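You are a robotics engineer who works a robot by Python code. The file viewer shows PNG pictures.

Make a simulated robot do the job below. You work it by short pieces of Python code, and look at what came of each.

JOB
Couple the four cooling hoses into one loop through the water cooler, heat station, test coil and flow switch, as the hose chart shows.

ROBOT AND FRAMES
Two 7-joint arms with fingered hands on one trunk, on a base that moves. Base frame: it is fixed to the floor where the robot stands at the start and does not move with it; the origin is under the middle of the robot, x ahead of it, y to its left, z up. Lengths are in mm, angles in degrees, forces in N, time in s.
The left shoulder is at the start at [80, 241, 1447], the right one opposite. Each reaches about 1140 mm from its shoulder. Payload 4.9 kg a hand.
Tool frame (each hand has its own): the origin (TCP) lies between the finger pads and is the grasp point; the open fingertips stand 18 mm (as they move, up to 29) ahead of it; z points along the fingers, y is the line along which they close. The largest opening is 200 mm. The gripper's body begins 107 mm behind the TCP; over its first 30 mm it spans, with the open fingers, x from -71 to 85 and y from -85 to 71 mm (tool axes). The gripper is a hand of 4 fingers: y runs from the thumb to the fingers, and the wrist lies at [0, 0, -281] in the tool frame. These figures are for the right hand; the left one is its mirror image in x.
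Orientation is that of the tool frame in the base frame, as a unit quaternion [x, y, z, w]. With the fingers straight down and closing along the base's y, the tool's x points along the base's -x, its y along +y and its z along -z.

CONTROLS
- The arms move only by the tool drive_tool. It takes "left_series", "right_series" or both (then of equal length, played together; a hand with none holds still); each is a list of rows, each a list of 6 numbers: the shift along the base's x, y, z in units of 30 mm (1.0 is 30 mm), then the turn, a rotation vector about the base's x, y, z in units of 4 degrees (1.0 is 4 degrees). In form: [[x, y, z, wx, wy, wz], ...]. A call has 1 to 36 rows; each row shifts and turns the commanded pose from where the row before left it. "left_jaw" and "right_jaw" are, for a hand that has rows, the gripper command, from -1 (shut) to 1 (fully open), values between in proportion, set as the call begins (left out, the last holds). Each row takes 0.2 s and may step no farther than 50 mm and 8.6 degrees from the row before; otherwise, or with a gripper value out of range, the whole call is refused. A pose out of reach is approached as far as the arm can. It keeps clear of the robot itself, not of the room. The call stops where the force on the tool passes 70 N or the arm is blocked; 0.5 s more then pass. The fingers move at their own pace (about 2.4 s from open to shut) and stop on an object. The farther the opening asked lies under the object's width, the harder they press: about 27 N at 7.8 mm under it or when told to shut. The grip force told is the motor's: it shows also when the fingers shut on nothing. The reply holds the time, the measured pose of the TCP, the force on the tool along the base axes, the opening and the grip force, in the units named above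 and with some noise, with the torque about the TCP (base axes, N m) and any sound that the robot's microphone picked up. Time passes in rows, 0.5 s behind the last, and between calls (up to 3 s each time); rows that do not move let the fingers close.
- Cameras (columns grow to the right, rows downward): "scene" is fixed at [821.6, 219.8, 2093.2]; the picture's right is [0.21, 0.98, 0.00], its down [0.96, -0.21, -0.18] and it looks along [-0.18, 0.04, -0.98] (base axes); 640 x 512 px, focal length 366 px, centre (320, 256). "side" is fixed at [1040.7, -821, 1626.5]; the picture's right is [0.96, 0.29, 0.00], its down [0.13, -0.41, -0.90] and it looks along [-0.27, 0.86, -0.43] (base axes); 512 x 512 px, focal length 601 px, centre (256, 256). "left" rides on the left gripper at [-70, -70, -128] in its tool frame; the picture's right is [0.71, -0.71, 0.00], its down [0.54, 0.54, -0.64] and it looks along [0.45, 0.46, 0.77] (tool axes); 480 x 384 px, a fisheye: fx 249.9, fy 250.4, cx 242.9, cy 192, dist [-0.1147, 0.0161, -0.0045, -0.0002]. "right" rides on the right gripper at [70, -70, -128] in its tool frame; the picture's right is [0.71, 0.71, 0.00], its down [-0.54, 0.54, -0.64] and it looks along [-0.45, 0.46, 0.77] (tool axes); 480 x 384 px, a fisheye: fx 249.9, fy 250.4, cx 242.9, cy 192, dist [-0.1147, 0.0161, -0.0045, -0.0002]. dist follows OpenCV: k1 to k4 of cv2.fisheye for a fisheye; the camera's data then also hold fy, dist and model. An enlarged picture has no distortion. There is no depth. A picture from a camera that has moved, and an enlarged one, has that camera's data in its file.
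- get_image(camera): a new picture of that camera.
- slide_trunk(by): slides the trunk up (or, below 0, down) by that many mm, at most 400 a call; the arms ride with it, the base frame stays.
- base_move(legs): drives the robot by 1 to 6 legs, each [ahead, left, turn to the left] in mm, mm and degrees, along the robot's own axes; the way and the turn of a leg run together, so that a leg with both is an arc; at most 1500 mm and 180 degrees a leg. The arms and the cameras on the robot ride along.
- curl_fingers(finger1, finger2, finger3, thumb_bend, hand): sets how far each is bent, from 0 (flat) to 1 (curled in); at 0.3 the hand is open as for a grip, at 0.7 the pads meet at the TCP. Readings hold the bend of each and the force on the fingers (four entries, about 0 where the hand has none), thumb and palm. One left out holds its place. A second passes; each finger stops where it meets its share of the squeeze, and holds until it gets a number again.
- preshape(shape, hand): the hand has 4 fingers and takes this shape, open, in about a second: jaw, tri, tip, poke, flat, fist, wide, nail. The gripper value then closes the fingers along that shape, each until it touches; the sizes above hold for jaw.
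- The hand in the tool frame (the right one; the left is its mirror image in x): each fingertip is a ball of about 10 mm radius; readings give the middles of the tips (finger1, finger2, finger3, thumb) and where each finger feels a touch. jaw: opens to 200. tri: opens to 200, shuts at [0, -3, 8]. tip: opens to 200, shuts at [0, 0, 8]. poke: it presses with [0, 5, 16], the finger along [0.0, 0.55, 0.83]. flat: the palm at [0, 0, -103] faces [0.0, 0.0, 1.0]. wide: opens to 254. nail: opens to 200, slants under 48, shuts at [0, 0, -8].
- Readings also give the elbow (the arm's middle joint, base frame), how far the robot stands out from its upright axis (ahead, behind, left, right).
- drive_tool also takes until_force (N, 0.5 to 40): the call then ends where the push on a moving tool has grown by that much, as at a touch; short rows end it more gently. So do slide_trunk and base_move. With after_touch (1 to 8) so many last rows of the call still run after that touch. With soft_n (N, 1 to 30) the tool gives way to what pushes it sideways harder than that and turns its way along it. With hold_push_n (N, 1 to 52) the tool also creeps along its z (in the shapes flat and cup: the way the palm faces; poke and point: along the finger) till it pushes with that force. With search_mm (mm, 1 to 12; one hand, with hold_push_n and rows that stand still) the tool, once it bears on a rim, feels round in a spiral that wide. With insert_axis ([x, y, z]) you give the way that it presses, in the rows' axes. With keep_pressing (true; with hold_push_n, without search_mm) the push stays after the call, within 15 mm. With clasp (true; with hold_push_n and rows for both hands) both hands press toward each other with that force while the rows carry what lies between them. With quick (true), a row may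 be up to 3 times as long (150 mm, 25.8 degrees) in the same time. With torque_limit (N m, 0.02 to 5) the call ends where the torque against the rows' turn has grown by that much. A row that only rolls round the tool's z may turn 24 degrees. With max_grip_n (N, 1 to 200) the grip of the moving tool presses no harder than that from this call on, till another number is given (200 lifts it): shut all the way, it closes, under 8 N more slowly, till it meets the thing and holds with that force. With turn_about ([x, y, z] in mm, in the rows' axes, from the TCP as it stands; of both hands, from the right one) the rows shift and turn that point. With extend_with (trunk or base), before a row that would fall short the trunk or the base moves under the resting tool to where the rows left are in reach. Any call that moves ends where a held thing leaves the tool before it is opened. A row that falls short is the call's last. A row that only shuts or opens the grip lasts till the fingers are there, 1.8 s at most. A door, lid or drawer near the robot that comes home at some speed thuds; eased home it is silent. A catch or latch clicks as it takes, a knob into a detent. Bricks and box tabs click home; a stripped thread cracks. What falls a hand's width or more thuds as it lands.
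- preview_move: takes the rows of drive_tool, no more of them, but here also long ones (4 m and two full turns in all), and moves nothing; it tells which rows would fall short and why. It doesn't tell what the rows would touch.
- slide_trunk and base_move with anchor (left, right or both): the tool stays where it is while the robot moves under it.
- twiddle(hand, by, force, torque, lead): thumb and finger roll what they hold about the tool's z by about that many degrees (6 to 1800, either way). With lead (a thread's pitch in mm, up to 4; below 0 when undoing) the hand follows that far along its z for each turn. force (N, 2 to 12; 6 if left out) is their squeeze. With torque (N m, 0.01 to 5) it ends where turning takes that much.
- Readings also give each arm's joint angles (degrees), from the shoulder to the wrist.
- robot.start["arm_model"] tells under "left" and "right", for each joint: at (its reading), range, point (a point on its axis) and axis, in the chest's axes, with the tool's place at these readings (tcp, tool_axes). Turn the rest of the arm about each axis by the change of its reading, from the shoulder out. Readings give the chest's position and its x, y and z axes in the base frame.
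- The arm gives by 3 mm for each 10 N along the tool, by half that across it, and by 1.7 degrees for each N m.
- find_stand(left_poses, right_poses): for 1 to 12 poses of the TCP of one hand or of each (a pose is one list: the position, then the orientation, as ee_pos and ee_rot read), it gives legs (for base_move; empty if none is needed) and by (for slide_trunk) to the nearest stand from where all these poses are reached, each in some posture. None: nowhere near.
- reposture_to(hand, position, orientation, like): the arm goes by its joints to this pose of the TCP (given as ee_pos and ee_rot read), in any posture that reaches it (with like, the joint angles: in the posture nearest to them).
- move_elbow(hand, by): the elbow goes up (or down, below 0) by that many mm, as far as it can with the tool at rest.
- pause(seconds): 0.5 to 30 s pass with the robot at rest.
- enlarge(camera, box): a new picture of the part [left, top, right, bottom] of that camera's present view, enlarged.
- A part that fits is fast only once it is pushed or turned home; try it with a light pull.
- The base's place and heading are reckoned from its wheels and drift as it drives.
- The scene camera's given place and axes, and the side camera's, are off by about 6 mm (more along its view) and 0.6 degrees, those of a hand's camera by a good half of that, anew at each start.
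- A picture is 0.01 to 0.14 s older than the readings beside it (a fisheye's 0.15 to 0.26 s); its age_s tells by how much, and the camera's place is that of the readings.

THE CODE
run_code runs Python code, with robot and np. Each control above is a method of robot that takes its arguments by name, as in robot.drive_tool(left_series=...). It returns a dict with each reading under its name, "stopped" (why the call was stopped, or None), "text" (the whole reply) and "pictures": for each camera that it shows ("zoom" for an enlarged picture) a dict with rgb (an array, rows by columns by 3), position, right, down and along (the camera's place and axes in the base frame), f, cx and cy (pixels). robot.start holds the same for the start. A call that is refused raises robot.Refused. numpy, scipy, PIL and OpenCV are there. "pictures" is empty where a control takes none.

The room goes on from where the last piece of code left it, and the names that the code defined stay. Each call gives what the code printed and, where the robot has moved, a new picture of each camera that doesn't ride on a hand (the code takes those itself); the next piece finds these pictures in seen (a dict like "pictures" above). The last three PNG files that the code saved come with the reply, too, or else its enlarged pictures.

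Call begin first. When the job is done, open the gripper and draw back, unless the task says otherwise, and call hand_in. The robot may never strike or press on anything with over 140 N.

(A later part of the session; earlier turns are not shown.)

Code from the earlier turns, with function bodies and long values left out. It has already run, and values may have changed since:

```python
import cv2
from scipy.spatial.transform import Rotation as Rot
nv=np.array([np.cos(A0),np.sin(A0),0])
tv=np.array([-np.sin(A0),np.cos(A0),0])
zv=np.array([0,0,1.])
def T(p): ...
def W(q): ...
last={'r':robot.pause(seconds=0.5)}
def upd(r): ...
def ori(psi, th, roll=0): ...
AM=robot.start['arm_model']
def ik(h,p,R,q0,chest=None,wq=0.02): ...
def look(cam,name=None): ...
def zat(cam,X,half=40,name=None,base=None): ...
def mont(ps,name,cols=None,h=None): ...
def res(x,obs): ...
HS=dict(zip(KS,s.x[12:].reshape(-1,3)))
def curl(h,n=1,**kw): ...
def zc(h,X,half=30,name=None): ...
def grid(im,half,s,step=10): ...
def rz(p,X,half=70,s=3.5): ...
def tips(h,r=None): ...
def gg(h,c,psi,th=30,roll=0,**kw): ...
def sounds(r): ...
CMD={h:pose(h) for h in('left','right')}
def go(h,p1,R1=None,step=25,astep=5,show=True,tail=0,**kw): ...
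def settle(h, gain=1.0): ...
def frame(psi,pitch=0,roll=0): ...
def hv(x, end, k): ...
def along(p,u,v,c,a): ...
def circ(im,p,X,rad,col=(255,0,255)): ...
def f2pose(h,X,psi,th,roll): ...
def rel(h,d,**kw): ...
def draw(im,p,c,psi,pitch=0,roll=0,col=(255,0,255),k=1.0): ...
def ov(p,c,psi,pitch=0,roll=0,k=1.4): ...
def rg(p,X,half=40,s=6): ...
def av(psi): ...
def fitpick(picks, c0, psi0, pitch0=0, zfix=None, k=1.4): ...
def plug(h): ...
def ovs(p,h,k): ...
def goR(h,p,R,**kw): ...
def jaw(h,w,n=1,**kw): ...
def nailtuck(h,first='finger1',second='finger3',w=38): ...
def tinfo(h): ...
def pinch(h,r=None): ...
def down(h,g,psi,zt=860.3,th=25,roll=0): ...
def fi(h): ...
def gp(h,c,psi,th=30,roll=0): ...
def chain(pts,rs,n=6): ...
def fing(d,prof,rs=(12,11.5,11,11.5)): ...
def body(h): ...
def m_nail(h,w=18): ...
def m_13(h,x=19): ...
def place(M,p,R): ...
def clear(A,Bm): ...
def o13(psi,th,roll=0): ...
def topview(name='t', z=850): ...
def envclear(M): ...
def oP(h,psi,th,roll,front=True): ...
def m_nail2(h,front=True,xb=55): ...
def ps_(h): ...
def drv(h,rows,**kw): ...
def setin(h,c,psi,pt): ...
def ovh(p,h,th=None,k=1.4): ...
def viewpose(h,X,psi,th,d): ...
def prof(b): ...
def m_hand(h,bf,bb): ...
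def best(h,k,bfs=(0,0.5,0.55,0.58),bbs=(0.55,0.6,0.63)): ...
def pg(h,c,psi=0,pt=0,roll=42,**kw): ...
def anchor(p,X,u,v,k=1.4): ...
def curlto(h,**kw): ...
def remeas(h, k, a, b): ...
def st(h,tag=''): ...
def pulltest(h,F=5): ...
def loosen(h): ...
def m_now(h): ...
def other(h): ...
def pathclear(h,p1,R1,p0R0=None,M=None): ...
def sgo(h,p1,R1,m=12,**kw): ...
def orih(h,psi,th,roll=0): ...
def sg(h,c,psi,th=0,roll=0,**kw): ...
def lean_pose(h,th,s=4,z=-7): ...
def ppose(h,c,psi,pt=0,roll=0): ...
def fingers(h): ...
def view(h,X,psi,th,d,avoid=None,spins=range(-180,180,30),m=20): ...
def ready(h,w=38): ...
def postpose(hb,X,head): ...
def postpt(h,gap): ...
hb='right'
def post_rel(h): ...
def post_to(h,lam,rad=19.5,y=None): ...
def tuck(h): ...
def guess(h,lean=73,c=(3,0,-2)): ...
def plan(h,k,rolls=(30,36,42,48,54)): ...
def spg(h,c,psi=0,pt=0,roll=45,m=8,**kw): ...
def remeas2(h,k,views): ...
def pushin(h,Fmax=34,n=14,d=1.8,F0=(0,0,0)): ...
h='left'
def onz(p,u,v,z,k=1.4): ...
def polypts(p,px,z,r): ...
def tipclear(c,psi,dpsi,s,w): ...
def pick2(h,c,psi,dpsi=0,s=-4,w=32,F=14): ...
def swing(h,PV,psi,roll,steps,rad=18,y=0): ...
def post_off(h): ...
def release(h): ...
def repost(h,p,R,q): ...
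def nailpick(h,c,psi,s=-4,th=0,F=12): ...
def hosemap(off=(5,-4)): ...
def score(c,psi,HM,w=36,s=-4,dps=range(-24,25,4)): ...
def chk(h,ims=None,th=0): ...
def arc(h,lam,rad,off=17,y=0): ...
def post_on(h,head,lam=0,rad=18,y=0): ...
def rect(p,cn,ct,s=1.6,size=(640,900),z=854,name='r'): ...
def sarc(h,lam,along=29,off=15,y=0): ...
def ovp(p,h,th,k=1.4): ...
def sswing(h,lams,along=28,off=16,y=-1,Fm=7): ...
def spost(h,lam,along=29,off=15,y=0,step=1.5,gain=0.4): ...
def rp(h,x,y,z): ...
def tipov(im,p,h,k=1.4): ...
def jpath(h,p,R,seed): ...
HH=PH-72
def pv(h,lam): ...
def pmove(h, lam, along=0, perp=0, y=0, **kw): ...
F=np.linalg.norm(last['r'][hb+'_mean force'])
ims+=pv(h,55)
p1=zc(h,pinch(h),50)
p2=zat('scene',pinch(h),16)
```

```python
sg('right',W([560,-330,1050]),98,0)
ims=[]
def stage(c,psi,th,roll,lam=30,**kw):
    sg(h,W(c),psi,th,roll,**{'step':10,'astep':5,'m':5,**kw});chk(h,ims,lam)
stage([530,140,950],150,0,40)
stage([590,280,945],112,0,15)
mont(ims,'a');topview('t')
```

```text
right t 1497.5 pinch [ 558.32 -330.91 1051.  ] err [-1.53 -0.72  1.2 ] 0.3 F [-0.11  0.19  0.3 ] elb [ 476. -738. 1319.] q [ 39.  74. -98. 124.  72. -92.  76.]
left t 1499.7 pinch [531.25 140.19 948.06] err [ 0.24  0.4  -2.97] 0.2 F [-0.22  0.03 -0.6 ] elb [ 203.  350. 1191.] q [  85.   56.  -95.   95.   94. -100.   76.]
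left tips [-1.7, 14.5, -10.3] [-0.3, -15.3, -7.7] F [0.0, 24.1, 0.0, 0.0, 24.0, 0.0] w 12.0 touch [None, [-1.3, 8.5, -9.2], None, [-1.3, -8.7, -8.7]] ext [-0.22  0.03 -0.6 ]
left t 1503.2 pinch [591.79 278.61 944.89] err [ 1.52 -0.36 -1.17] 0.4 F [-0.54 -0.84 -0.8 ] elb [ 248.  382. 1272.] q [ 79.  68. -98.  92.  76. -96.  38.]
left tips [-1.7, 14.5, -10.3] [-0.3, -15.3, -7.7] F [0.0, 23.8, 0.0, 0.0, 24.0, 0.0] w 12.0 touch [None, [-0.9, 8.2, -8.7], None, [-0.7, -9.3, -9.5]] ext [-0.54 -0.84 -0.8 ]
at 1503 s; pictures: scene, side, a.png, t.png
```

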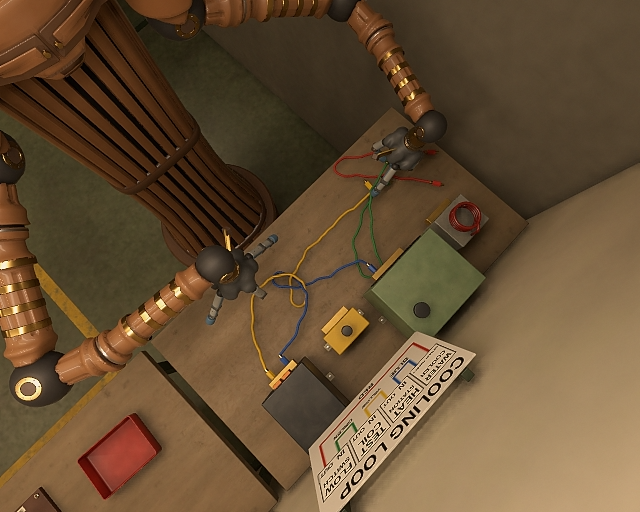

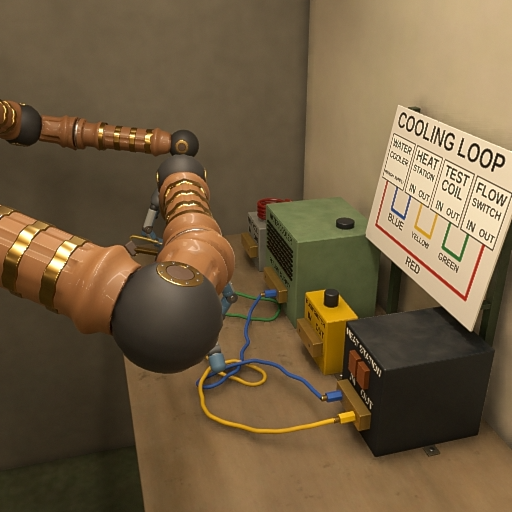

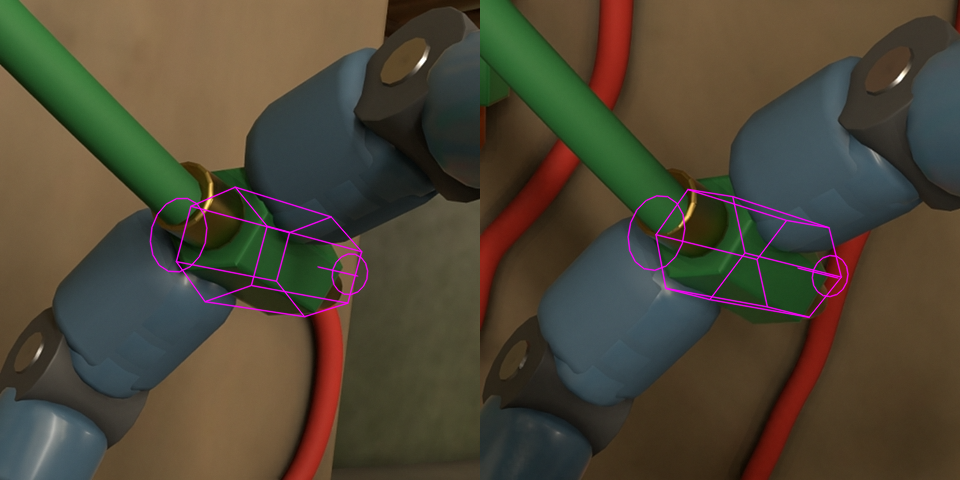

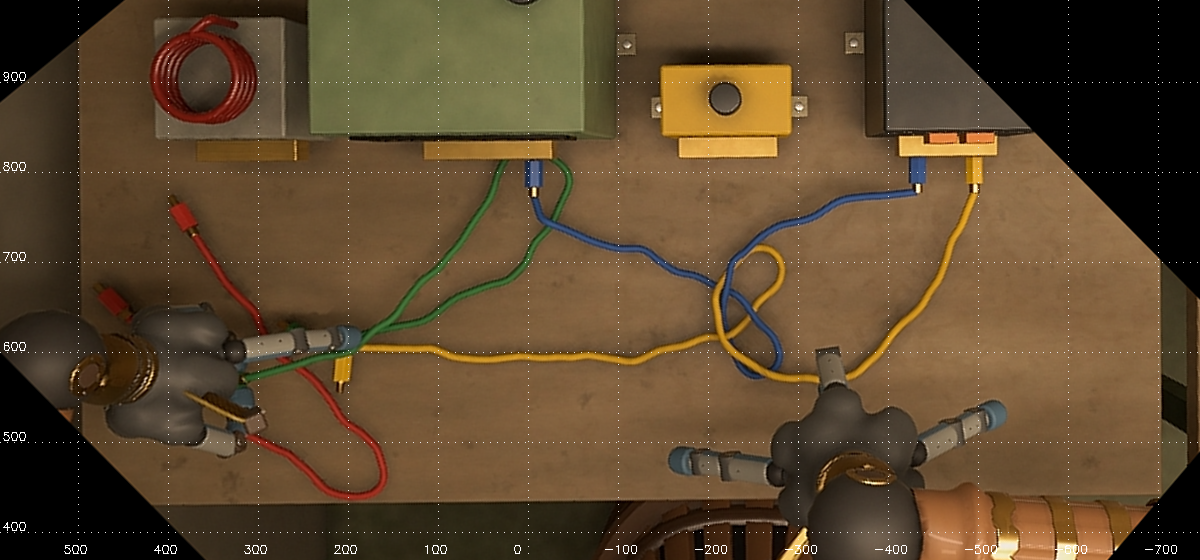

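```python
ims=[]
stage([650,300,955],55,12,30)
stage([690,265,960],5,30,45)
mont(ims,'a');topview('t');print(last['r']['left_fingertips'])
```

```text
left t 1506.2 pinch [649.6  299.57 954.26] err [ 0.24  0.54 -1.62] 0.2 F [ 0.63 -1.6   0.3 ] elb [ 376.  347. 1343.] q [  61.   79. -111.   88.   66.  -98.   -4.]
left tips [-1.7, 14.5, -10.3] [-0.3, -15.3, -7.7] F [0.0, 23.5, 0.1, 0.0, 24.0, 0.1] w 12.3 touch [None, [-0.9, 7.4, -8.2], None, [-0.7, -9.5, -8.9]] ext [ 0.63 -1.6   0.3 ]
left t 1509.3 pinch [690.52 263.76 957.48] err [ 1.87 -1.18 -3.1 ] 0.4 F [ 0.31 -0.8  -0.3 ] elb [ 385.  352. 1392.] q [  59.   87. -133.  112.   23.  -85.  -18.]
left tips [-1.7, 14.5, -10.3] [-0.3, -15.3, -7.7] F [0.0, 23.2, 0.0, 0.1, 23.8, 0.1] w 12.3 touch [None, [-1.0, 8.1, -8.8], None, [-1.1, -10.0, -8.8]] ext [ 0.31 -0.8  -0.3 ]
[[-117.3, 0.7, 7.7], [-1.7, 14.5, -10.3], [115.4, -0.2, 6.0], [-0.3, -15.3, -7.7]]
at 1509 s; pictures: scene, side, a.png, t.png
```

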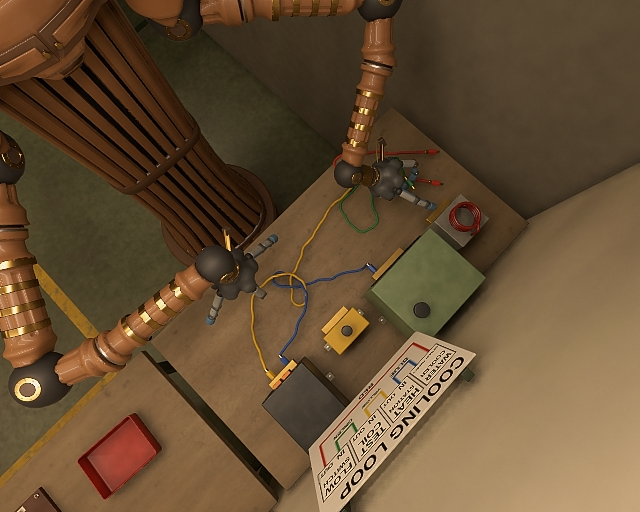

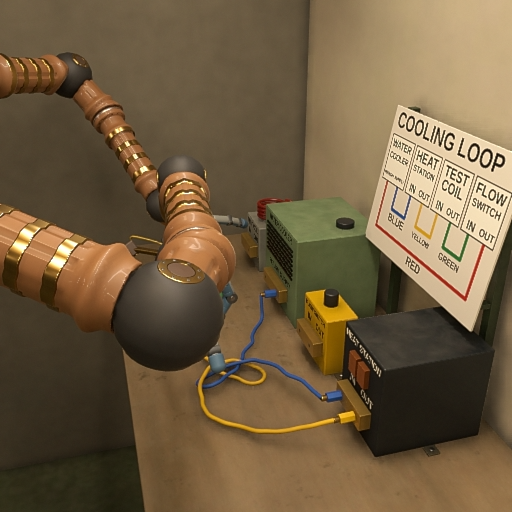

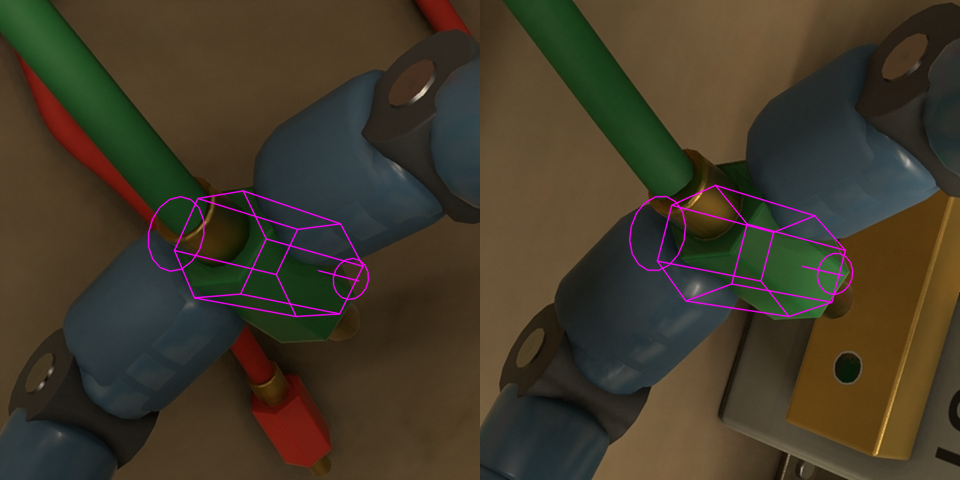

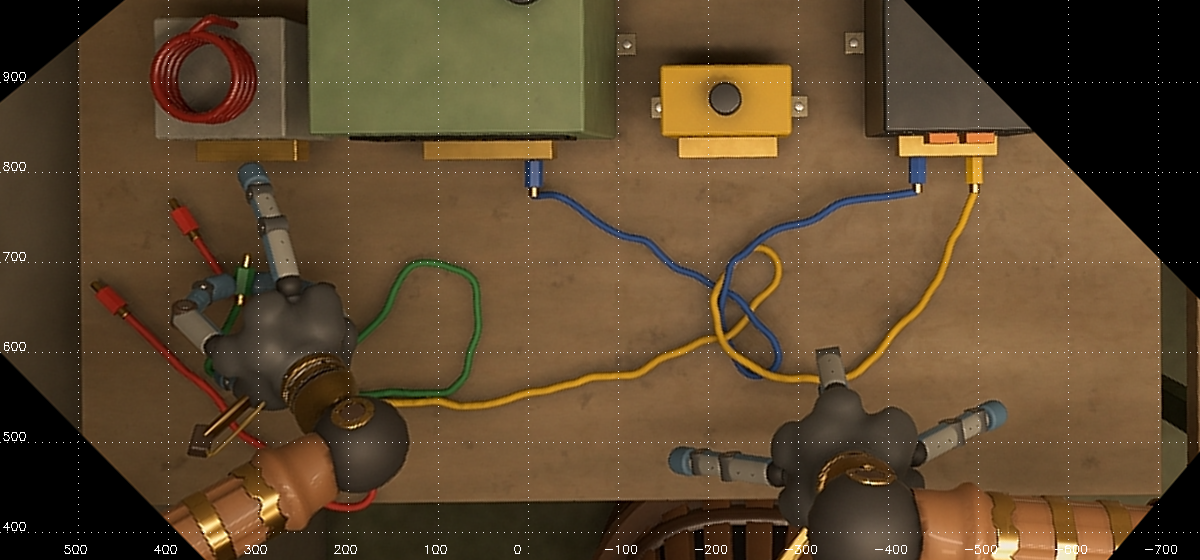

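```python
view('right',pinch(h)-30*nv,110,65,380)
p1=look('left');p2=zc('right',pinch(h)-50*nv,80)
mont([cv2.resize(p1['rgb'],None,fx=1.6,fy=1.6),cv2.resize(p2['rgb'],(614,614))],'a');ps_(h)
```

```text
Traceback (most recent call last):
  File "code193", line 1, in <module>
    view('right',pinch(h)-30*nv,110,65,380)
    ~~~~^^^^^^^^^^^^^^^^^^^^^^^^^^^^^^^^^^^
  File "code79", line 43, in view
    if not c: raise RuntimeError('no view pose')
              ^^^^^^^^^^^^^^^^^^^^^^^^^^^^^^^^^^
RuntimeError: no view pose
at 1509 s; pictures: none, as the robot has not moved
```

```python
def vposes(h,X,psi,th,d,avoid=None,m=20):
    sx=1 if h=='left' else -1;c=[];q0=np.array(last['r'][h+'_joint angles']);rg_=np.array(AM[h]['range'])
    for sp in range(-180,180,30):
        R=ori(psi,th)@Rot.from_euler('z',sp,degrees=True).as_matrix();p=np.array(X)-d*(R@np.array([sx*0.14,0.15,0.98]))-R@np.array([-sx*70,-70,-128])
        e,o=pathclear(h,p,R)
        if avoid is not None:o=min(o,clear(place(m_now(h),p,R),avoid))
        if e[1]<m or o<m:continue
        q,er=ik(h,p,R,q0);mg=np.min(np.minimum(q-rg_[:,0],rg_[:,1]-q))
        if er<2 and mg>8:c.append((round(np.abs(q-q0).max()+0.5*np.degrees(Rot.from_matrix(R@CMD[h][1].T).magnitude())),sp))
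    return sorted(c)[:2]
X=HS['coilOUT']-70*nv+[0,0,20]
for ps,th,d in((75,65,420),(90,60,450),(90,45,450),(100,30,450),(60,30,450),(90,70,480)):print(ps,th,d,vposes('right',X,ps,th,d))
p1=look('left');mont([cv2.resize(p1['rgb'],None,fx=1.6,fy=1.6)],'a')
```

```text
75 65 420 [(91, -180), (92, -150)]
90 60 450 [(86, -120), (200, 0)]
90 45 450 [(68, -180), (73, -150)]
100 30 450 [(91, -180), (95, -150)]
60 30 450 [(205, 0)]
90 70 480 [(84, -150), (92, -120)]
at 1509 s; pictures: a.png
```

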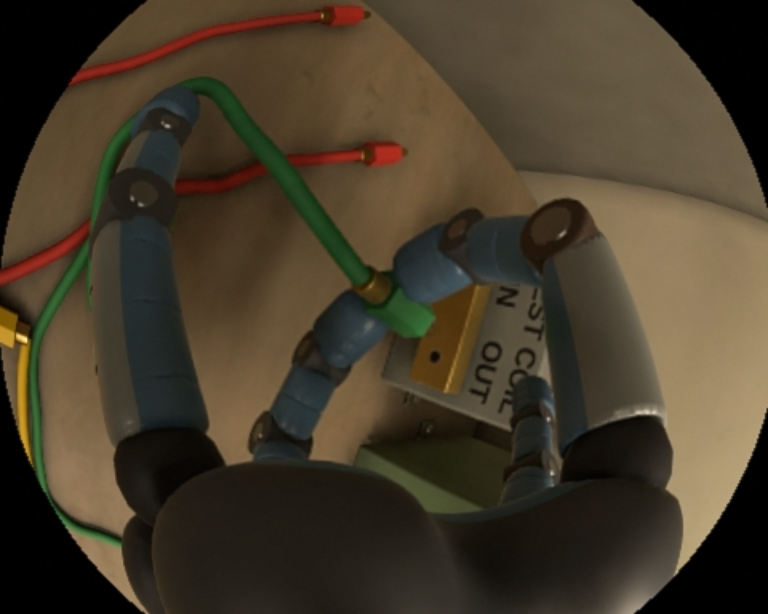

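```python
curl(h,1,finger1=0,finger3=0);curl(h,1,finger1=0,finger3=0);ps_(h);print(last['r']['left_fingertips'])
p1=look('left');mont([cv2.resize(p1['rgb'],None,fx=1.6,fy=1.6),ovh(zc(h,pinch(h),60),h,30,k=1.28)],'a')
```

```text
left tips [1.7, 14.0, -9.9] [-0.3, -15.3, -7.7] F [0.1, 24.5, 0.0, 0.0, 24.1, 0.0] w 125.3 touch [None, [-0.3, 7.7, -9.3], None, [-0.2, -9.0, -8.5]] ext [-0.33 -0.18 -0.01]
[[-140.2, 0.0, -9.5], [1.7, 14.0, -9.9], [139.5, 0.2, -9.6], [-0.3, -15.3, -7.7]]
at 1511 s; pictures: scene, side, a.png
```

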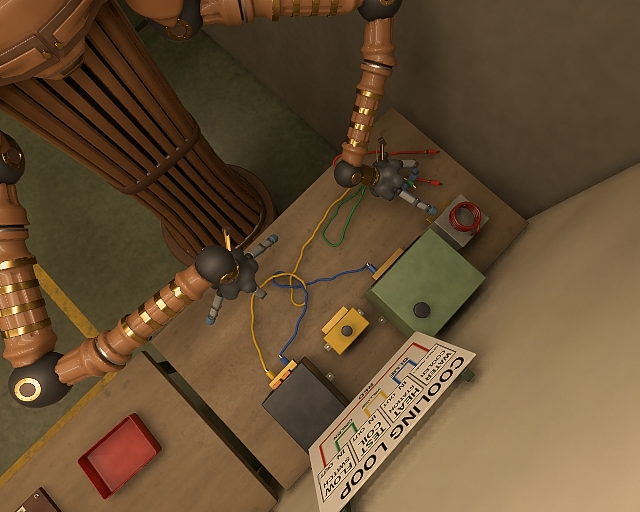

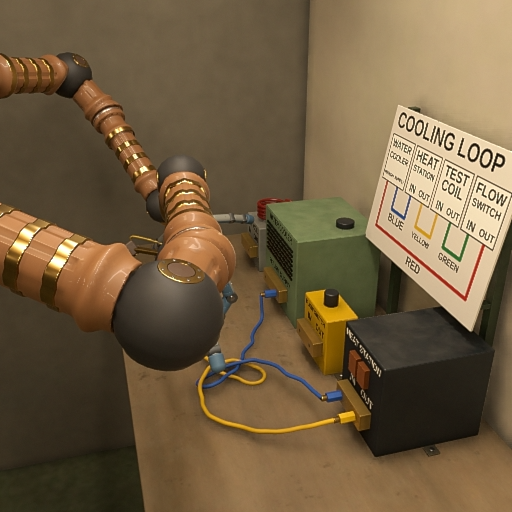

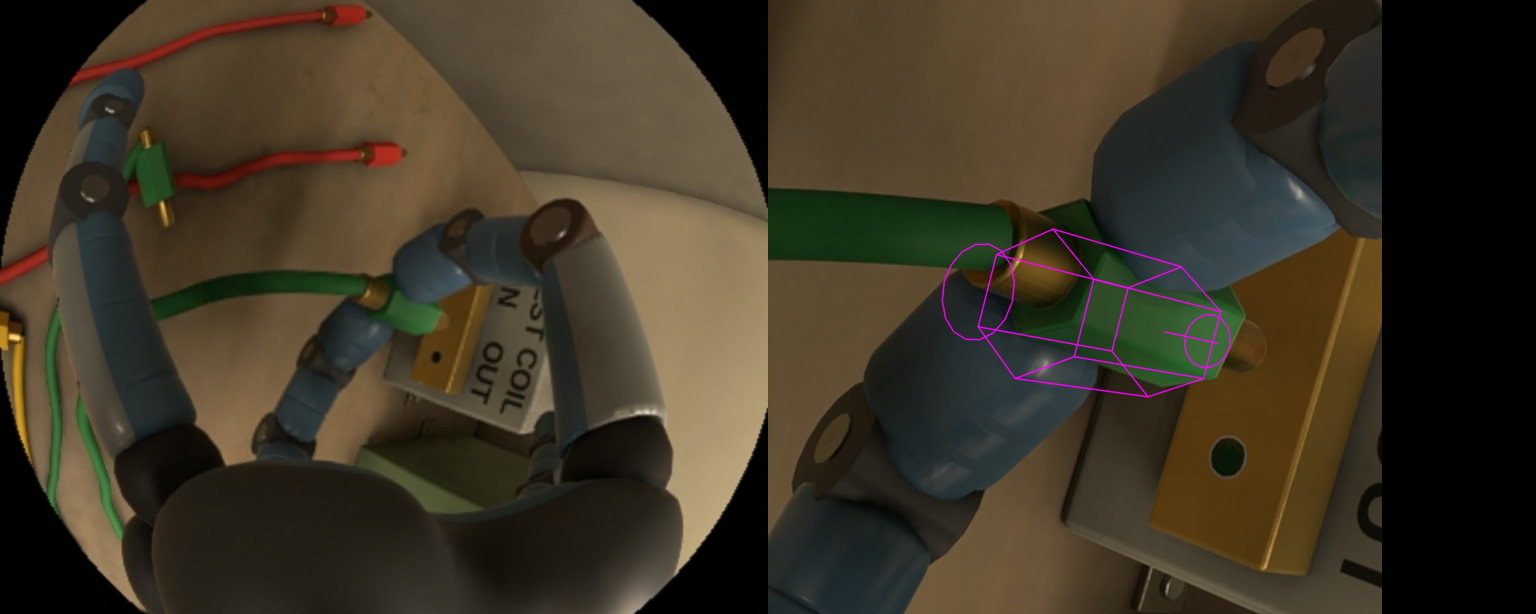

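```python
curlto(h,finger1=0.52);ps_(h)
guess(h,26,(-5,0,-6));CUR='coilOUT'
print(pathclear(h,*ppose(h,W([700,250,925]),0,0,50)))
spg(h,W([700,250,925]),0,0,50,step=6,astep=3,m=5)
X=plug(h)[0]+50*nv
view('right',X,90,70,480)
p1=zc('left',X-20*nv,80);p2=zc('right',X,40)
mont([ovs(p1,h,CUR),ovs(p2,h,CUR)],'a')
```

```text
bend [0.52, 0.74, 0.03, 0.62] [[-55.1, 0.3, 9.0], [0.1, 13.4, -9.6], [139.5, 0.2, -9.6], [-0.3, -15.3, -7.7]] [0.0, 24.4, 0.1, 0.0, 24.1, 0.0]
left tips [0.1, 13.4, -9.6] [-0.3, -15.3, -7.7] F [0.0, 24.4, 0.1, 0.0, 24.1, 0.0] w 44.9 touch [None, [-0.5, 8.2, -8.9], None, [-0.5, -8.7, -9.2]] ext [-0.08  0.22 -0.45]
(('coilb', 14.2), np.float64(198.0))
left t 1516.1 plug [702.36 251.62 922.91] 0.0 0.1 F [ 0.08 -0.05  1.2 ] fing [0.0, 24.0, 0.1, 0.0, 24.3, 0.0] elb [ 398.  332. 1348.] q [  57.   81. -133.  107.   20.  -89.  -23.]
view spin -150
right t 1520.4 pinch [ 748.05  -79.91 1041.32] err [-0.93 -1.94  0.02] 0.5 F [0.13 0.75 0.1 ] elb [ 417. -596. 1132.] q [ 25.  43. -69.  80.  99. -53.  54.]
at 1521 s; pictures: scene, side, a.png
```

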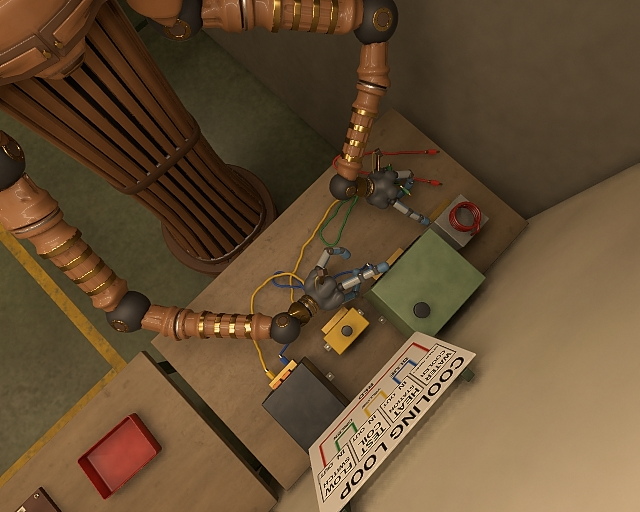

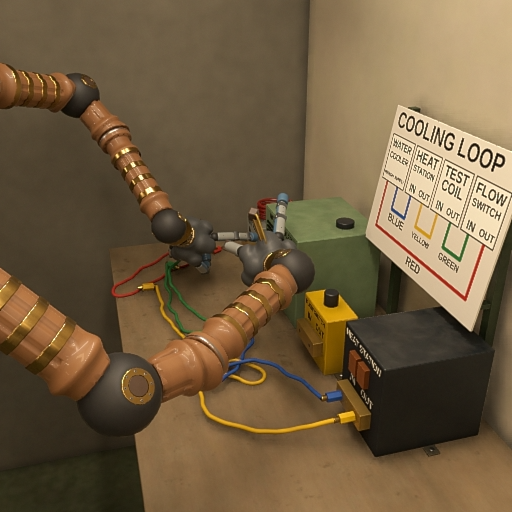

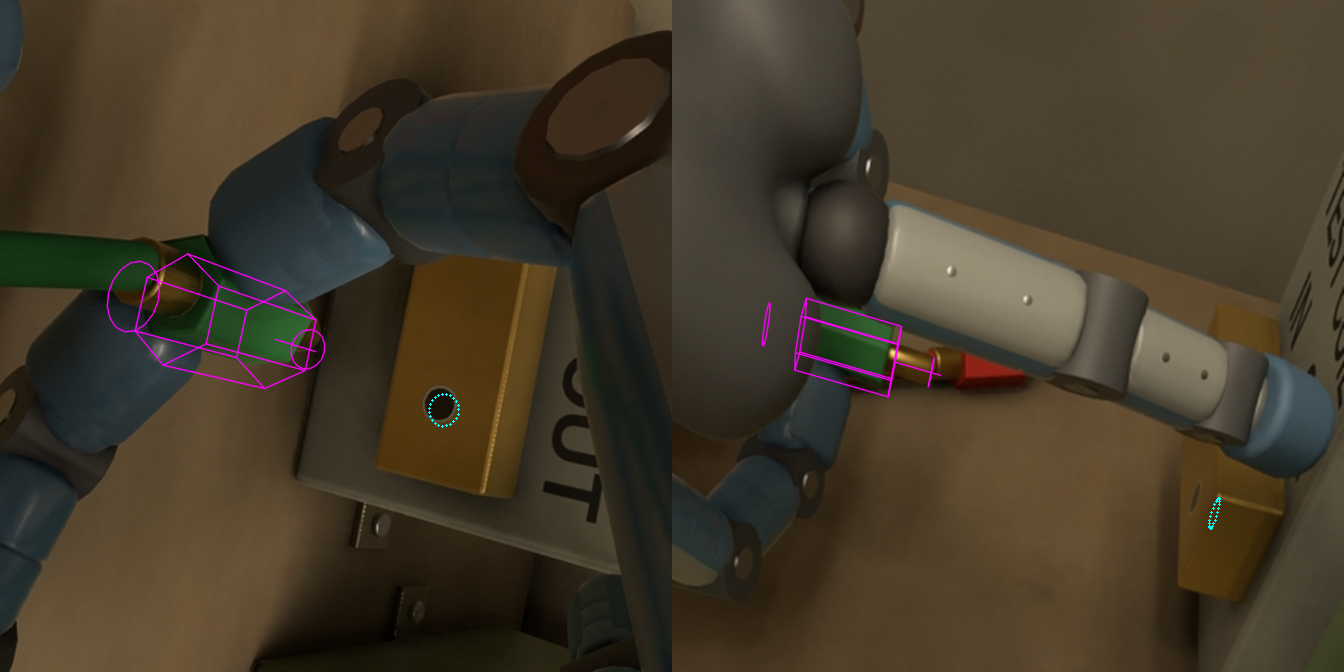

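```python
q1=anchor(p1,HS[CUR],440,404);q2=anchor(p2,HS[CUR],524,496);old=plug(h)
c1,ps1,pt1=fitpick([(q1,138,275,-24),(q1,305,342,24),(q2,250,364,24),(q2,148,331,-8)],*old);print(T(old[0]));setin(h,c1,ps1,pt1)
plan(h,CUR,(42,45,48,51,54,57))
p3=zat('scene',pinch(h)+60*nv,40);mont([p3],'b')
```

```text
camera shift [ 0.55 -1.39  1.03]
  camera shift [ 6.81 -2.81 -1.95]
fit [707.08 251.21 920.05] [-3.05  1.33] res 0.64
[701.83 249.7  922.71]
in hand [ 8.46  1.06 -1.12] [0.92 0.02 0.39] lean 22.9
42 [('coilb', -7.6), ('b4', 11.7), ('cool', 16.9)] [  51.   79. -124.   89.   30.  -77.  -31.] 0.0 elbow [ 433.  296. 1333.]
45 [('coilb', -5.2), ('b4', 11.7), ('cool', 13.1)] [  49.   78. -125.   89.   29.  -80.  -30.] 0.0 elbow [ 440.  288. 1330.]
48 [('coilb', -3.0), ('cool', 9.6), ('b4', 11.7)] [  48.   78. -126.   88.   28.  -82.  -30.] 0.0 elbow [ 447.  279. 1326.]
51 [('coilb', -0.8), ('cool', 6.5), ('b4', 11.7)] [  46.   77. -127.   87.   27.  -84.  -30.] 0.0 elbow [ 453.  270. 1322.]
54 [('coilb', 1.2), ('cool', 3.8), ('b4', 11.7)] [  45.   77. -128.   86.   26.  -86.  -30.] 0.0 elbow [ 459.  261. 1318.]
57 [('cool', 1.2), ('coilb', 3.1), ('b4', 11.7)] [  43.   76. -129.   84.   25.  -88.  -30.] 0.0 elbow [ 464.  252. 1313.]
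at 1524 s; pictures: b.png
```

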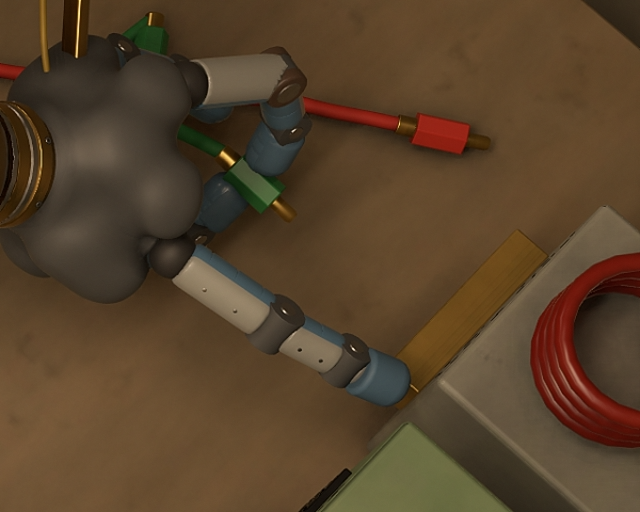

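```python
def bestpose(h,k,mis=7,rolls=range(30,66,3),depth=16,M=None):
    M=m_now(h) if M is None else M;o=[]
    for an in range(0,360,20):
        ps,pt=mis*np.cos(np.radians(an)),mis*np.sin(np.radians(an))
        for ro in rolls:
            e=min([envclear(place(M,*ppose(h,HS[k]+d*nv-28*frame(ps,pt)[:,0],ps,pt,ro)))[0] for d in (depth,)],key=lambda x:x[1]);o.append((e[1],round(ps,1),round(pt,1),ro,e[0]))
    return sorted(o,reverse=True)[:4]
for mis in (4,7,10):print(mis,bestpose(h,CUR,mis))
```

```text
4 [(5.3, np.float64(-4.0), np.float64(0.0), 51, 'coilb'), (5.0, np.float64(-3.8), np.float64(-1.4), 51, 'coilb'), (4.9, np.float64(-3.1), np.float64(2.6), 54, 'cool'), (4.9, np.float64(-3.8), np.float64(1.4), 51, 'coilb')]
7 [(8.9, np.float64(-6.6), np.float64(2.4), 51, 'coilb'), (8.6, np.float64(-7.0), np.float64(0.0), 51, 'cool'), (7.6, np.float64(-7.0), np.float64(0.0), 48, 'coilb'), (7.4, np.float64(-6.6), np.float64(-2.4), 51, 'cool')]
10 [(9.6, np.float64(-7.7), np.float64(6.4), 51, 'b4'), (9.3, np.float64(-9.4), np.float64(3.4), 51, 'b4'), (9.1, np.float64(-9.4), np.float64(3.4), 48, 'b4'), (8.4, np.float64(-7.7), np.float64(6.4), 54, 'cool')]
at 1524 s; pictures: none, as the robot has not moved
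```

```python
AT=(-6.6,2.4,51)
def tipgo(h,d,dt=0,dz=0,**kw): return pg(h,HS[CUR]+d*nv+dt*tv+dz*zv-28*frame(AT[0],AT[1])[:,0],*AT,**kw)
def tipoff(h):
    c_,a_,b_=plug(h);return T(c_+28*frame(a_,b_)[:,0]-HS[CUR])
tipgo(h,-100,-4,0,step=5,astep=2,tail=1);settle(h,0.5)
r=tipgo(h,-45,-2,0,step=5,until_force=4)
if not r['stopped']: r=tipgo(h,-10,0,0,step=4,until_force=4)
upd(robot.pause(seconds=0.5));print(tipoff(h));ps_(h)
X=HS[CUR]-22*nv
p1=zc('left',X,60);p2=zc('right',X,26);p3=zat('scene',X+20*nv,30)
mont([ovs(p1,h,CUR),ovs(p2,h,CUR)],'a');mont([p3],'b')
```

```text
left t 1528.5 plug [694.99 245.27 903.08] -6.6 2.1 F [-0.08  0.05 -0.3 ] fing [0.0, 24.6, 0.0, 0.0, 23.8, 0.1] elb [ 376.  344. 1320.] q [  59.   78. -135.  108.   12.  -90.  -24.]
settle [ 0.69  0.11 -2.72] -> [ 1.89  1.6  -1.02] 0.4
left t 1532.5 plug [750.91 245.46 903.29] -7.1 2.3 F [-0.41 -0.45 -0.1 ] fing [0.0, 24.5, 0.0, 0.0, 23.8, 0.0] elb [ 402.  318. 1318.] q [  56.   77. -131.  100.   15.  -86.  -28.]
left t 1534.8 plug [785.14 249.15 903.29] -6.9 2.3 F [ 1.06 -0.21 -0.5 ] fing [0.0, 25.1, 0.0, 0.1, 23.7, 0.1] elb [ 410.  307. 1317.] q [  53.   77. -129.   95.   16.  -83.  -30.]
[-9.11 -0.28 -2.65]
left tips [-3.0, 14.2, -9.7] [-0.3, -15.3, -7.7] F [0.0, 25.0, 0.0, 0.0, 23.9, 0.0] w 44.9 touch [None, [-2.4, 8.4, -9.1], None, [0.6, -8.7, -7.4]] ext [ 0.1  -0.27 -0.19]
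at 1535 s; pictures: scene, side, a.png, b.png
```

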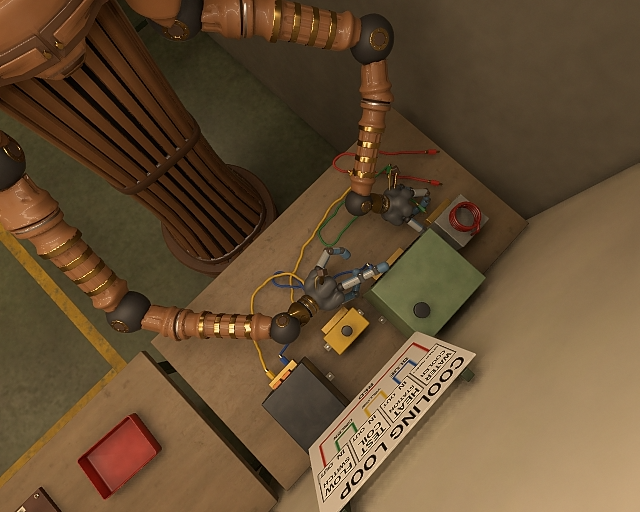

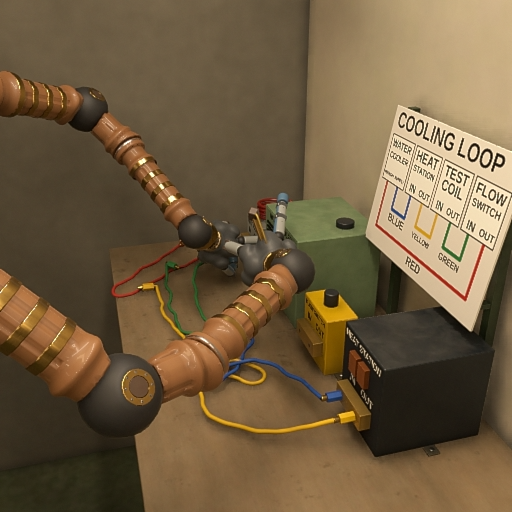

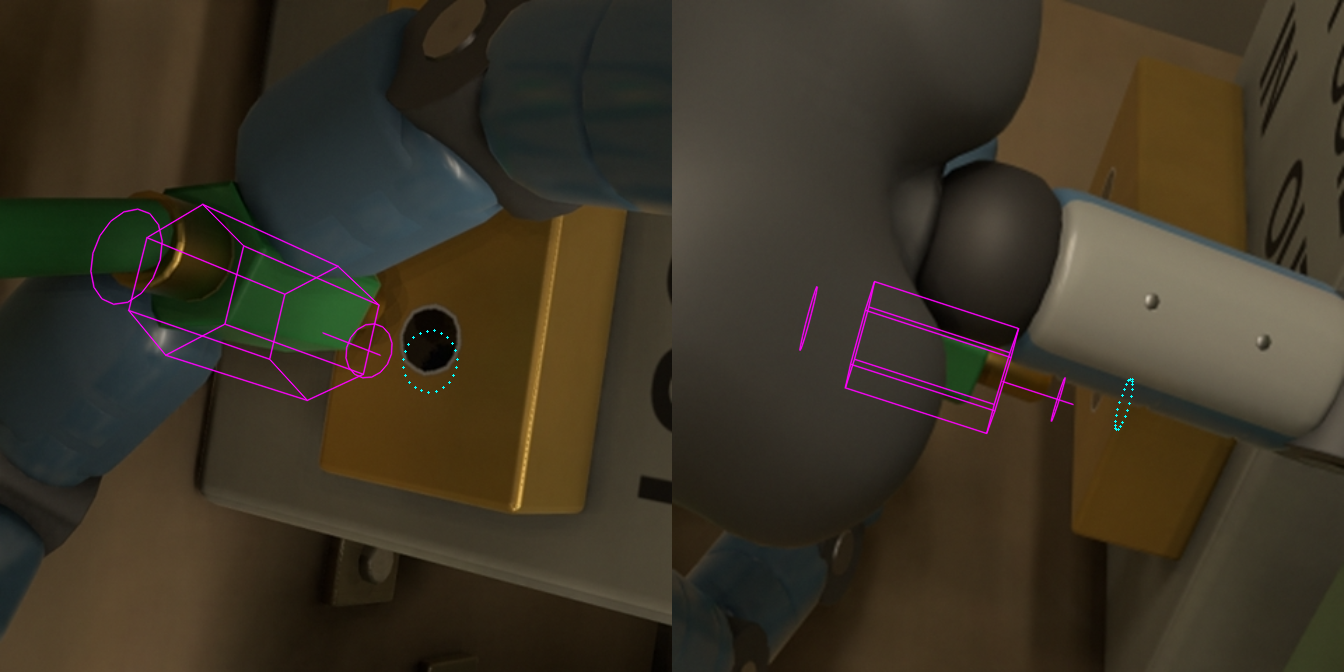

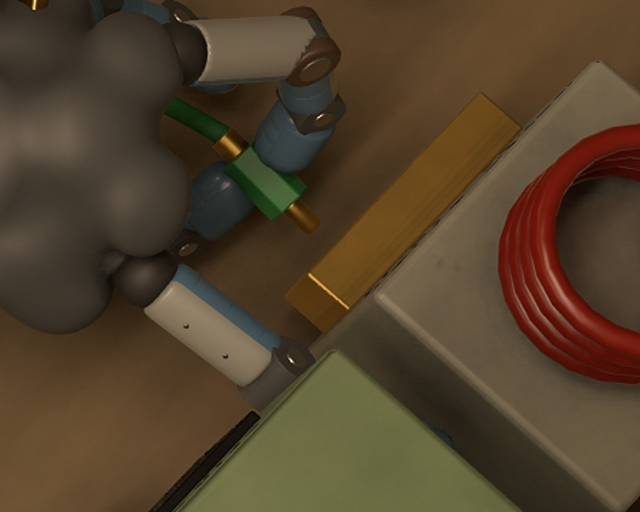

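```python
q1=anchor(p1,HS[CUR],431,340);q2=anchor(p2,HS[CUR],428,386);old=plug(h)
c1,ps1,pt1=fitpick([(q1,148,240,-24),(q1,362,318,24),(q2,368,384,24),(q2,316,368,14)],*old);print(T(old[0]),old[1:]);setin(h,c1,ps1,pt1);print(tipoff(h))
```

```text
camera shift [ 0.16 -3.07  0.14]
  camera shift [ 5.11 -1.8  -0.96]
fit [787.33 249.46 903.02] [-4.26 -1.51] res 0.46
[785.13 249.13 903.2 ] (np.float64(-7.0166386535488), np.float64(2.369900130430324))
in hand [10.18  0.93  0.29] [0.89 0.04 0.46] lean 27.4
[-6.76  1.39 -4.72]
at 1535 s; pictures: none, as the robot has not moved
```

```python
def center(h,d=-4,n=3):
    for i in range(n):
        upd(robot.pause(seconds=0.5));o=tipoff(h);print('tip',o)
        if abs(o[1])<0.9 and abs(o[2])<0.9:break
        rel(h,[0.7*(d-o[0]),-0.8*o[1],-0.8*o[2]],step=2,tail=1,show=False)
center(h)
p1=zc('left',X,50);p2=zc('right',X,20)
mont([ovs(p1,h,CUR),ovs(p2,h,CUR)],'a')
```

```text
tip [-6.76  1.39 -4.62]
tip [-4.71  1.6  -1.02]
tip [-2.83 -0.09 -0.32]
at 1539 s; pictures: scene, side, a.png
```

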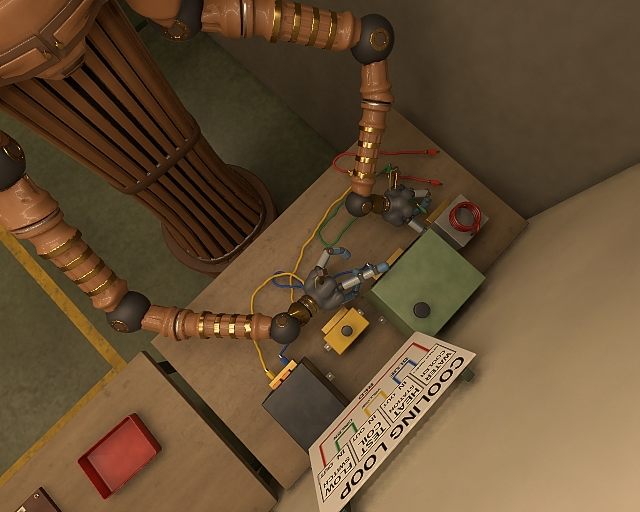

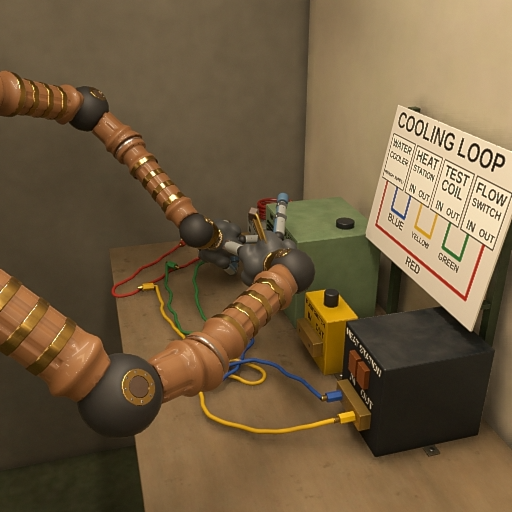

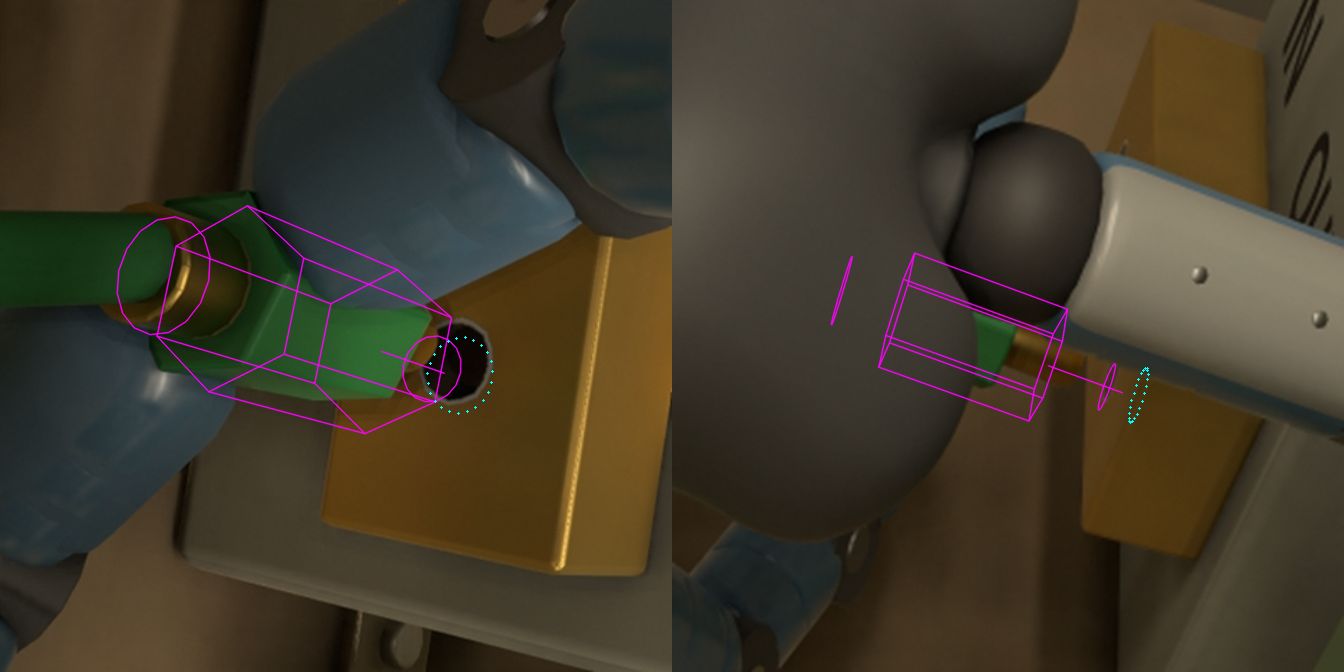

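```python
r=rel(h,[14,0,0],step=1,until_force=6,show=False);upd(robot.pause(seconds=0.5));st(h);print(tipoff(h))
p1=zc('left',X,50);p3=zat('scene',X+10*nv,20)
mont([p1,cv2.resize(p3['rgb'],(600,480))],'a')
```

```text
depth 8.0 lat [1.26 2.74] F [-4.76  0.4   0.93] fing [0.0, 25.6, 0.0, 0.0, 25.1, 0.0] [-3.0, 14.2, -9.7] [-0.3, -15.3, -7.7]
[ 7.9  -0.72  2.06]
at 1543 s; pictures: scene, side, a.png
```

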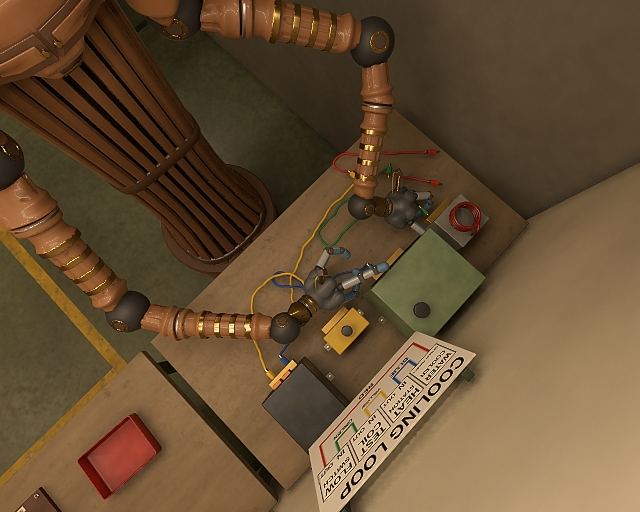

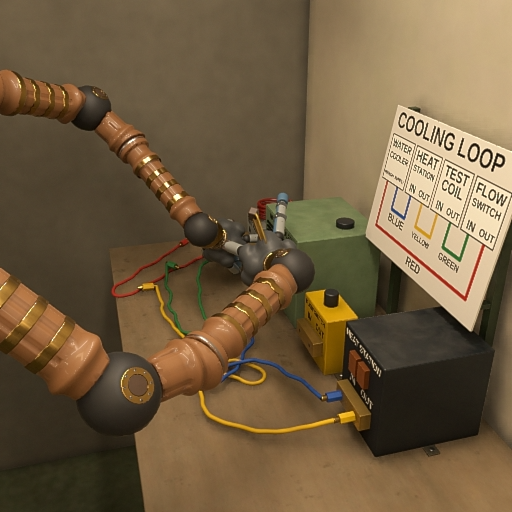

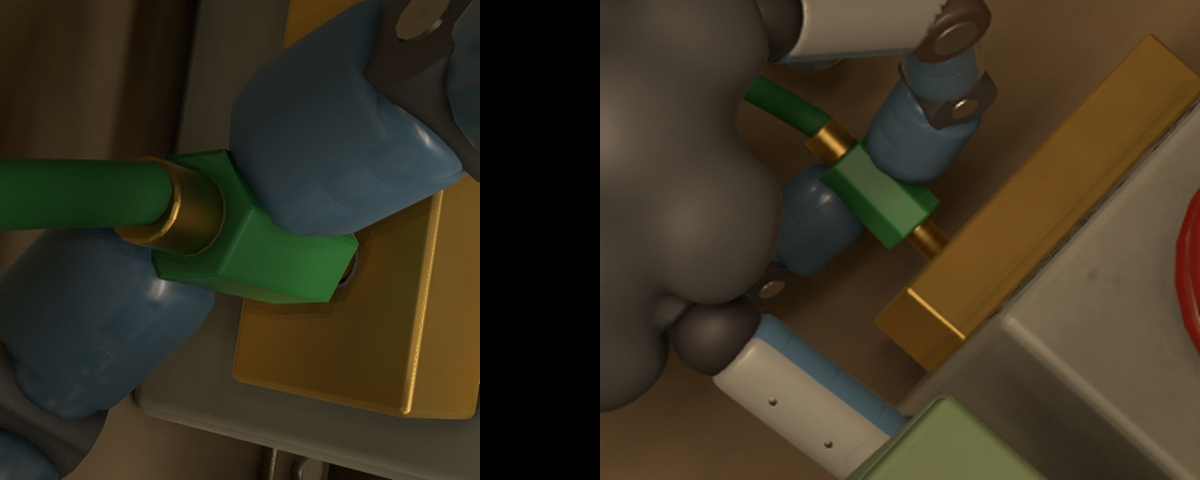

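```python
import inspect
r=pushin(h)
print(r['text'])
```

```text
0 depth 9.9 lat [1.28 2.32] F [-5.28 -0.    0.49] fing [0.0, 25.6, 0.0, 0.1, 24.8, 0.0] [-4.1, 13.9, -9.6] [-0.3, -15.3, -7.7]
1 depth 9.6 lat [1.22 1.02] F [-7.34  0.26  1.02] fing [0.0, 25.5, 0.1, 0.1, 25.2, 0.0] [-4.1, 13.9, -9.6] [-0.3, -15.3, -7.7]
2 depth 10.3 lat [1.38 0.73] F [-11.96   0.14   1.5 ] fing [0.1, 26.1, 0.0, 0.0, 26.7, 0.0] [-4.1, 13.9, -9.6] [0.0, -15.0, -9.5]
3 depth 11.4 lat [1.77 2.34] F [-13.73   0.91   0.54] fing [0.0, 26.6, 0.0, 0.1, 26.5, 0.1] [-4.1, 13.9, -9.6] [0.0, -15.0, -9.5]
4 depth 11.4 lat [2.3  1.57] F [-16.01   0.28   1.88] fing [0.0, 27.4, 0.0, 0.1, 27.6, 0.0] [-5.1, 13.5, -11.1] [0.0, -15.0, -9.5]
5 depth 12.1 lat [2.43 1.76] F [-19.93   0.16   0.91] fing [0.0, 28.4, 0.0, 0.1, 27.8, 0.0] [-5.1, 13.5, -11.1] [0.0, -15.0, -9.5]
6 depth 13.6 lat [1.47 1.77] F [-22.24   1.26   0.75] fing [0.1, 28.2, 0.0, 0.0, 28.6, 0.0] [-5.6, 14.0, -10.9] [0.0, -15.0, -9.5]
7 depth 14.2 lat [3.25 2.87] F [-23.24   0.57   1.57] fing [0.1, 29.0, 0.0, 0.0, 28.0, 0.0] [-6.7, 13.4, -10.6] [0.0, -15.0, -9.5]
8 depth 15.3 lat [1.32 3.37] F [-23.65   0.26   1.13] fing [0.0, 29.2, 0.0, 0.1, 27.9, 0.1] [-6.7, 13.4, -10.6] [0.0, -15.0, -9.5]
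9 depth 16.5 lat [1.94 4.25] F [-24.     0.88  -0.29] fing [0.1, 29.0, 0.0, 0.0, 26.4, 0.0] [-8.4, 13.9, -10.7] [0.0, -15.0, -9.5]
10 depth 16.9 lat [2.1  4.25] F [-24.32   0.19   1.02] fing [0.1, 29.0, 0.0, 0.0, 27.3, 0.0] [-9.1, 13.7, -12.3] [0.0, -15.0, -9.5]
11 depth 17.0 lat [2.13 4.25] F [-24.26   0.4    1.07] fing [0.0, 29.3, 0.0, 0.1, 27.3, 0.0] [-9.1, 13.7, -12.3] [0.0, -15.0, -9.5]
12 depth 18.7 lat [1.28 3.56] F [-26.36  -0.1    1.44] fing [0.1, 29.9, 0.0, 0.0, 27.7, 0.0] [-10.0, 12.8, -12.0] [-0.4, -15.1, -10.4]
13 depth 19.8 lat [1.15 2.07] F [-27.45  -0.45   1.92] fing [0.0, 30.0, 0.0, 0.0, 27.7, 0.1] [-11.1, 12.8, -12.1] [-0.4, -15.1, -10.4]
t: 1555.3
left_ee_pos: [538.0, 649.3, 906.9]
left_ee_rot: [0.871, 0.136, 0.1, -0.461]
left_ft_force: [-22.6, -15.0, 1.6]
left_mean force: [-22.78, -15.33, 1.92]
left_ft_torque: [0.18, -0.3, 0.02]
left_gripper_width: 45.2
left_finger_force: 29.0
left_shape: fingers
left_bend: [0.52, 0.75, 0.02, 0.62]
left_finger forces: [0.0, 30.0, 0.0, 0.0, 27.7, 0.1]
left_fingertips: [[-55.1, 0.3, 9.0], [-11.1, 12.8, -12.1], [139.5, 0.2, -9.6], [-0.4, -15.1, -10.4]]
left_touch: [-, [-10.6, 7.3, -12.3], -, [0.2, -8.0, -8.8]]
left_joint angles: [50.8, 76.4, -127.2, 90.8, 18.0, -81.3, -31.3]
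left_elbow: [198.4, 478.4, 1317.5]
right_ee_pos: [668.2, 345.4, 1040.0]
right_ee_rot: [0.564, 0.595, 0.137, -0.556]
right_ft_force: [-0.1, -0.3, -0.3]
right_mean force: [0.02, 0.07, 0.03]
right_ft_torque: [0.01, -0.03, -0.01]
right_gripper_width: 37.9
right_finger_force: 0.1
right_shape: nail
right_bend: [0.0, 0.68, 0.0, 0.58]
right_finger forces: [0.0, 0.0, 0.1, 0.0, 0.0, 0.0]
right_fingertips: [[146.3, -0.3, -13.2], [0.1, 28.9, -7.8], [-144.1, 0.0, -11.6], [-0.4, -29.2, -7.8]]
right_joint angles: [24.4, 42.9, -69.1, 79.1, 99.6, -53.5, 53.2]
right_elbow: [675.2, -270.6, 1130.6]
left joints allow a turn about the tool's z of: [160.0, -270.0]
trunk travel left (down, up): [-462.0, 378.0]
robot x, y, heading: [174.3, -189.9, 32.0]
stands out: [886.0, 300.0, 642.0, 426.0]
chest position: [174.6, -186.1, 1446.1]
chest axes: [[0.8474, 0.531, -0.0021], [-0.531, 0.8474, -0.0013], [0.0011, 0.0022, 1.0]]
stops so far: 1
at 1555 s; pictures: scene, side
```

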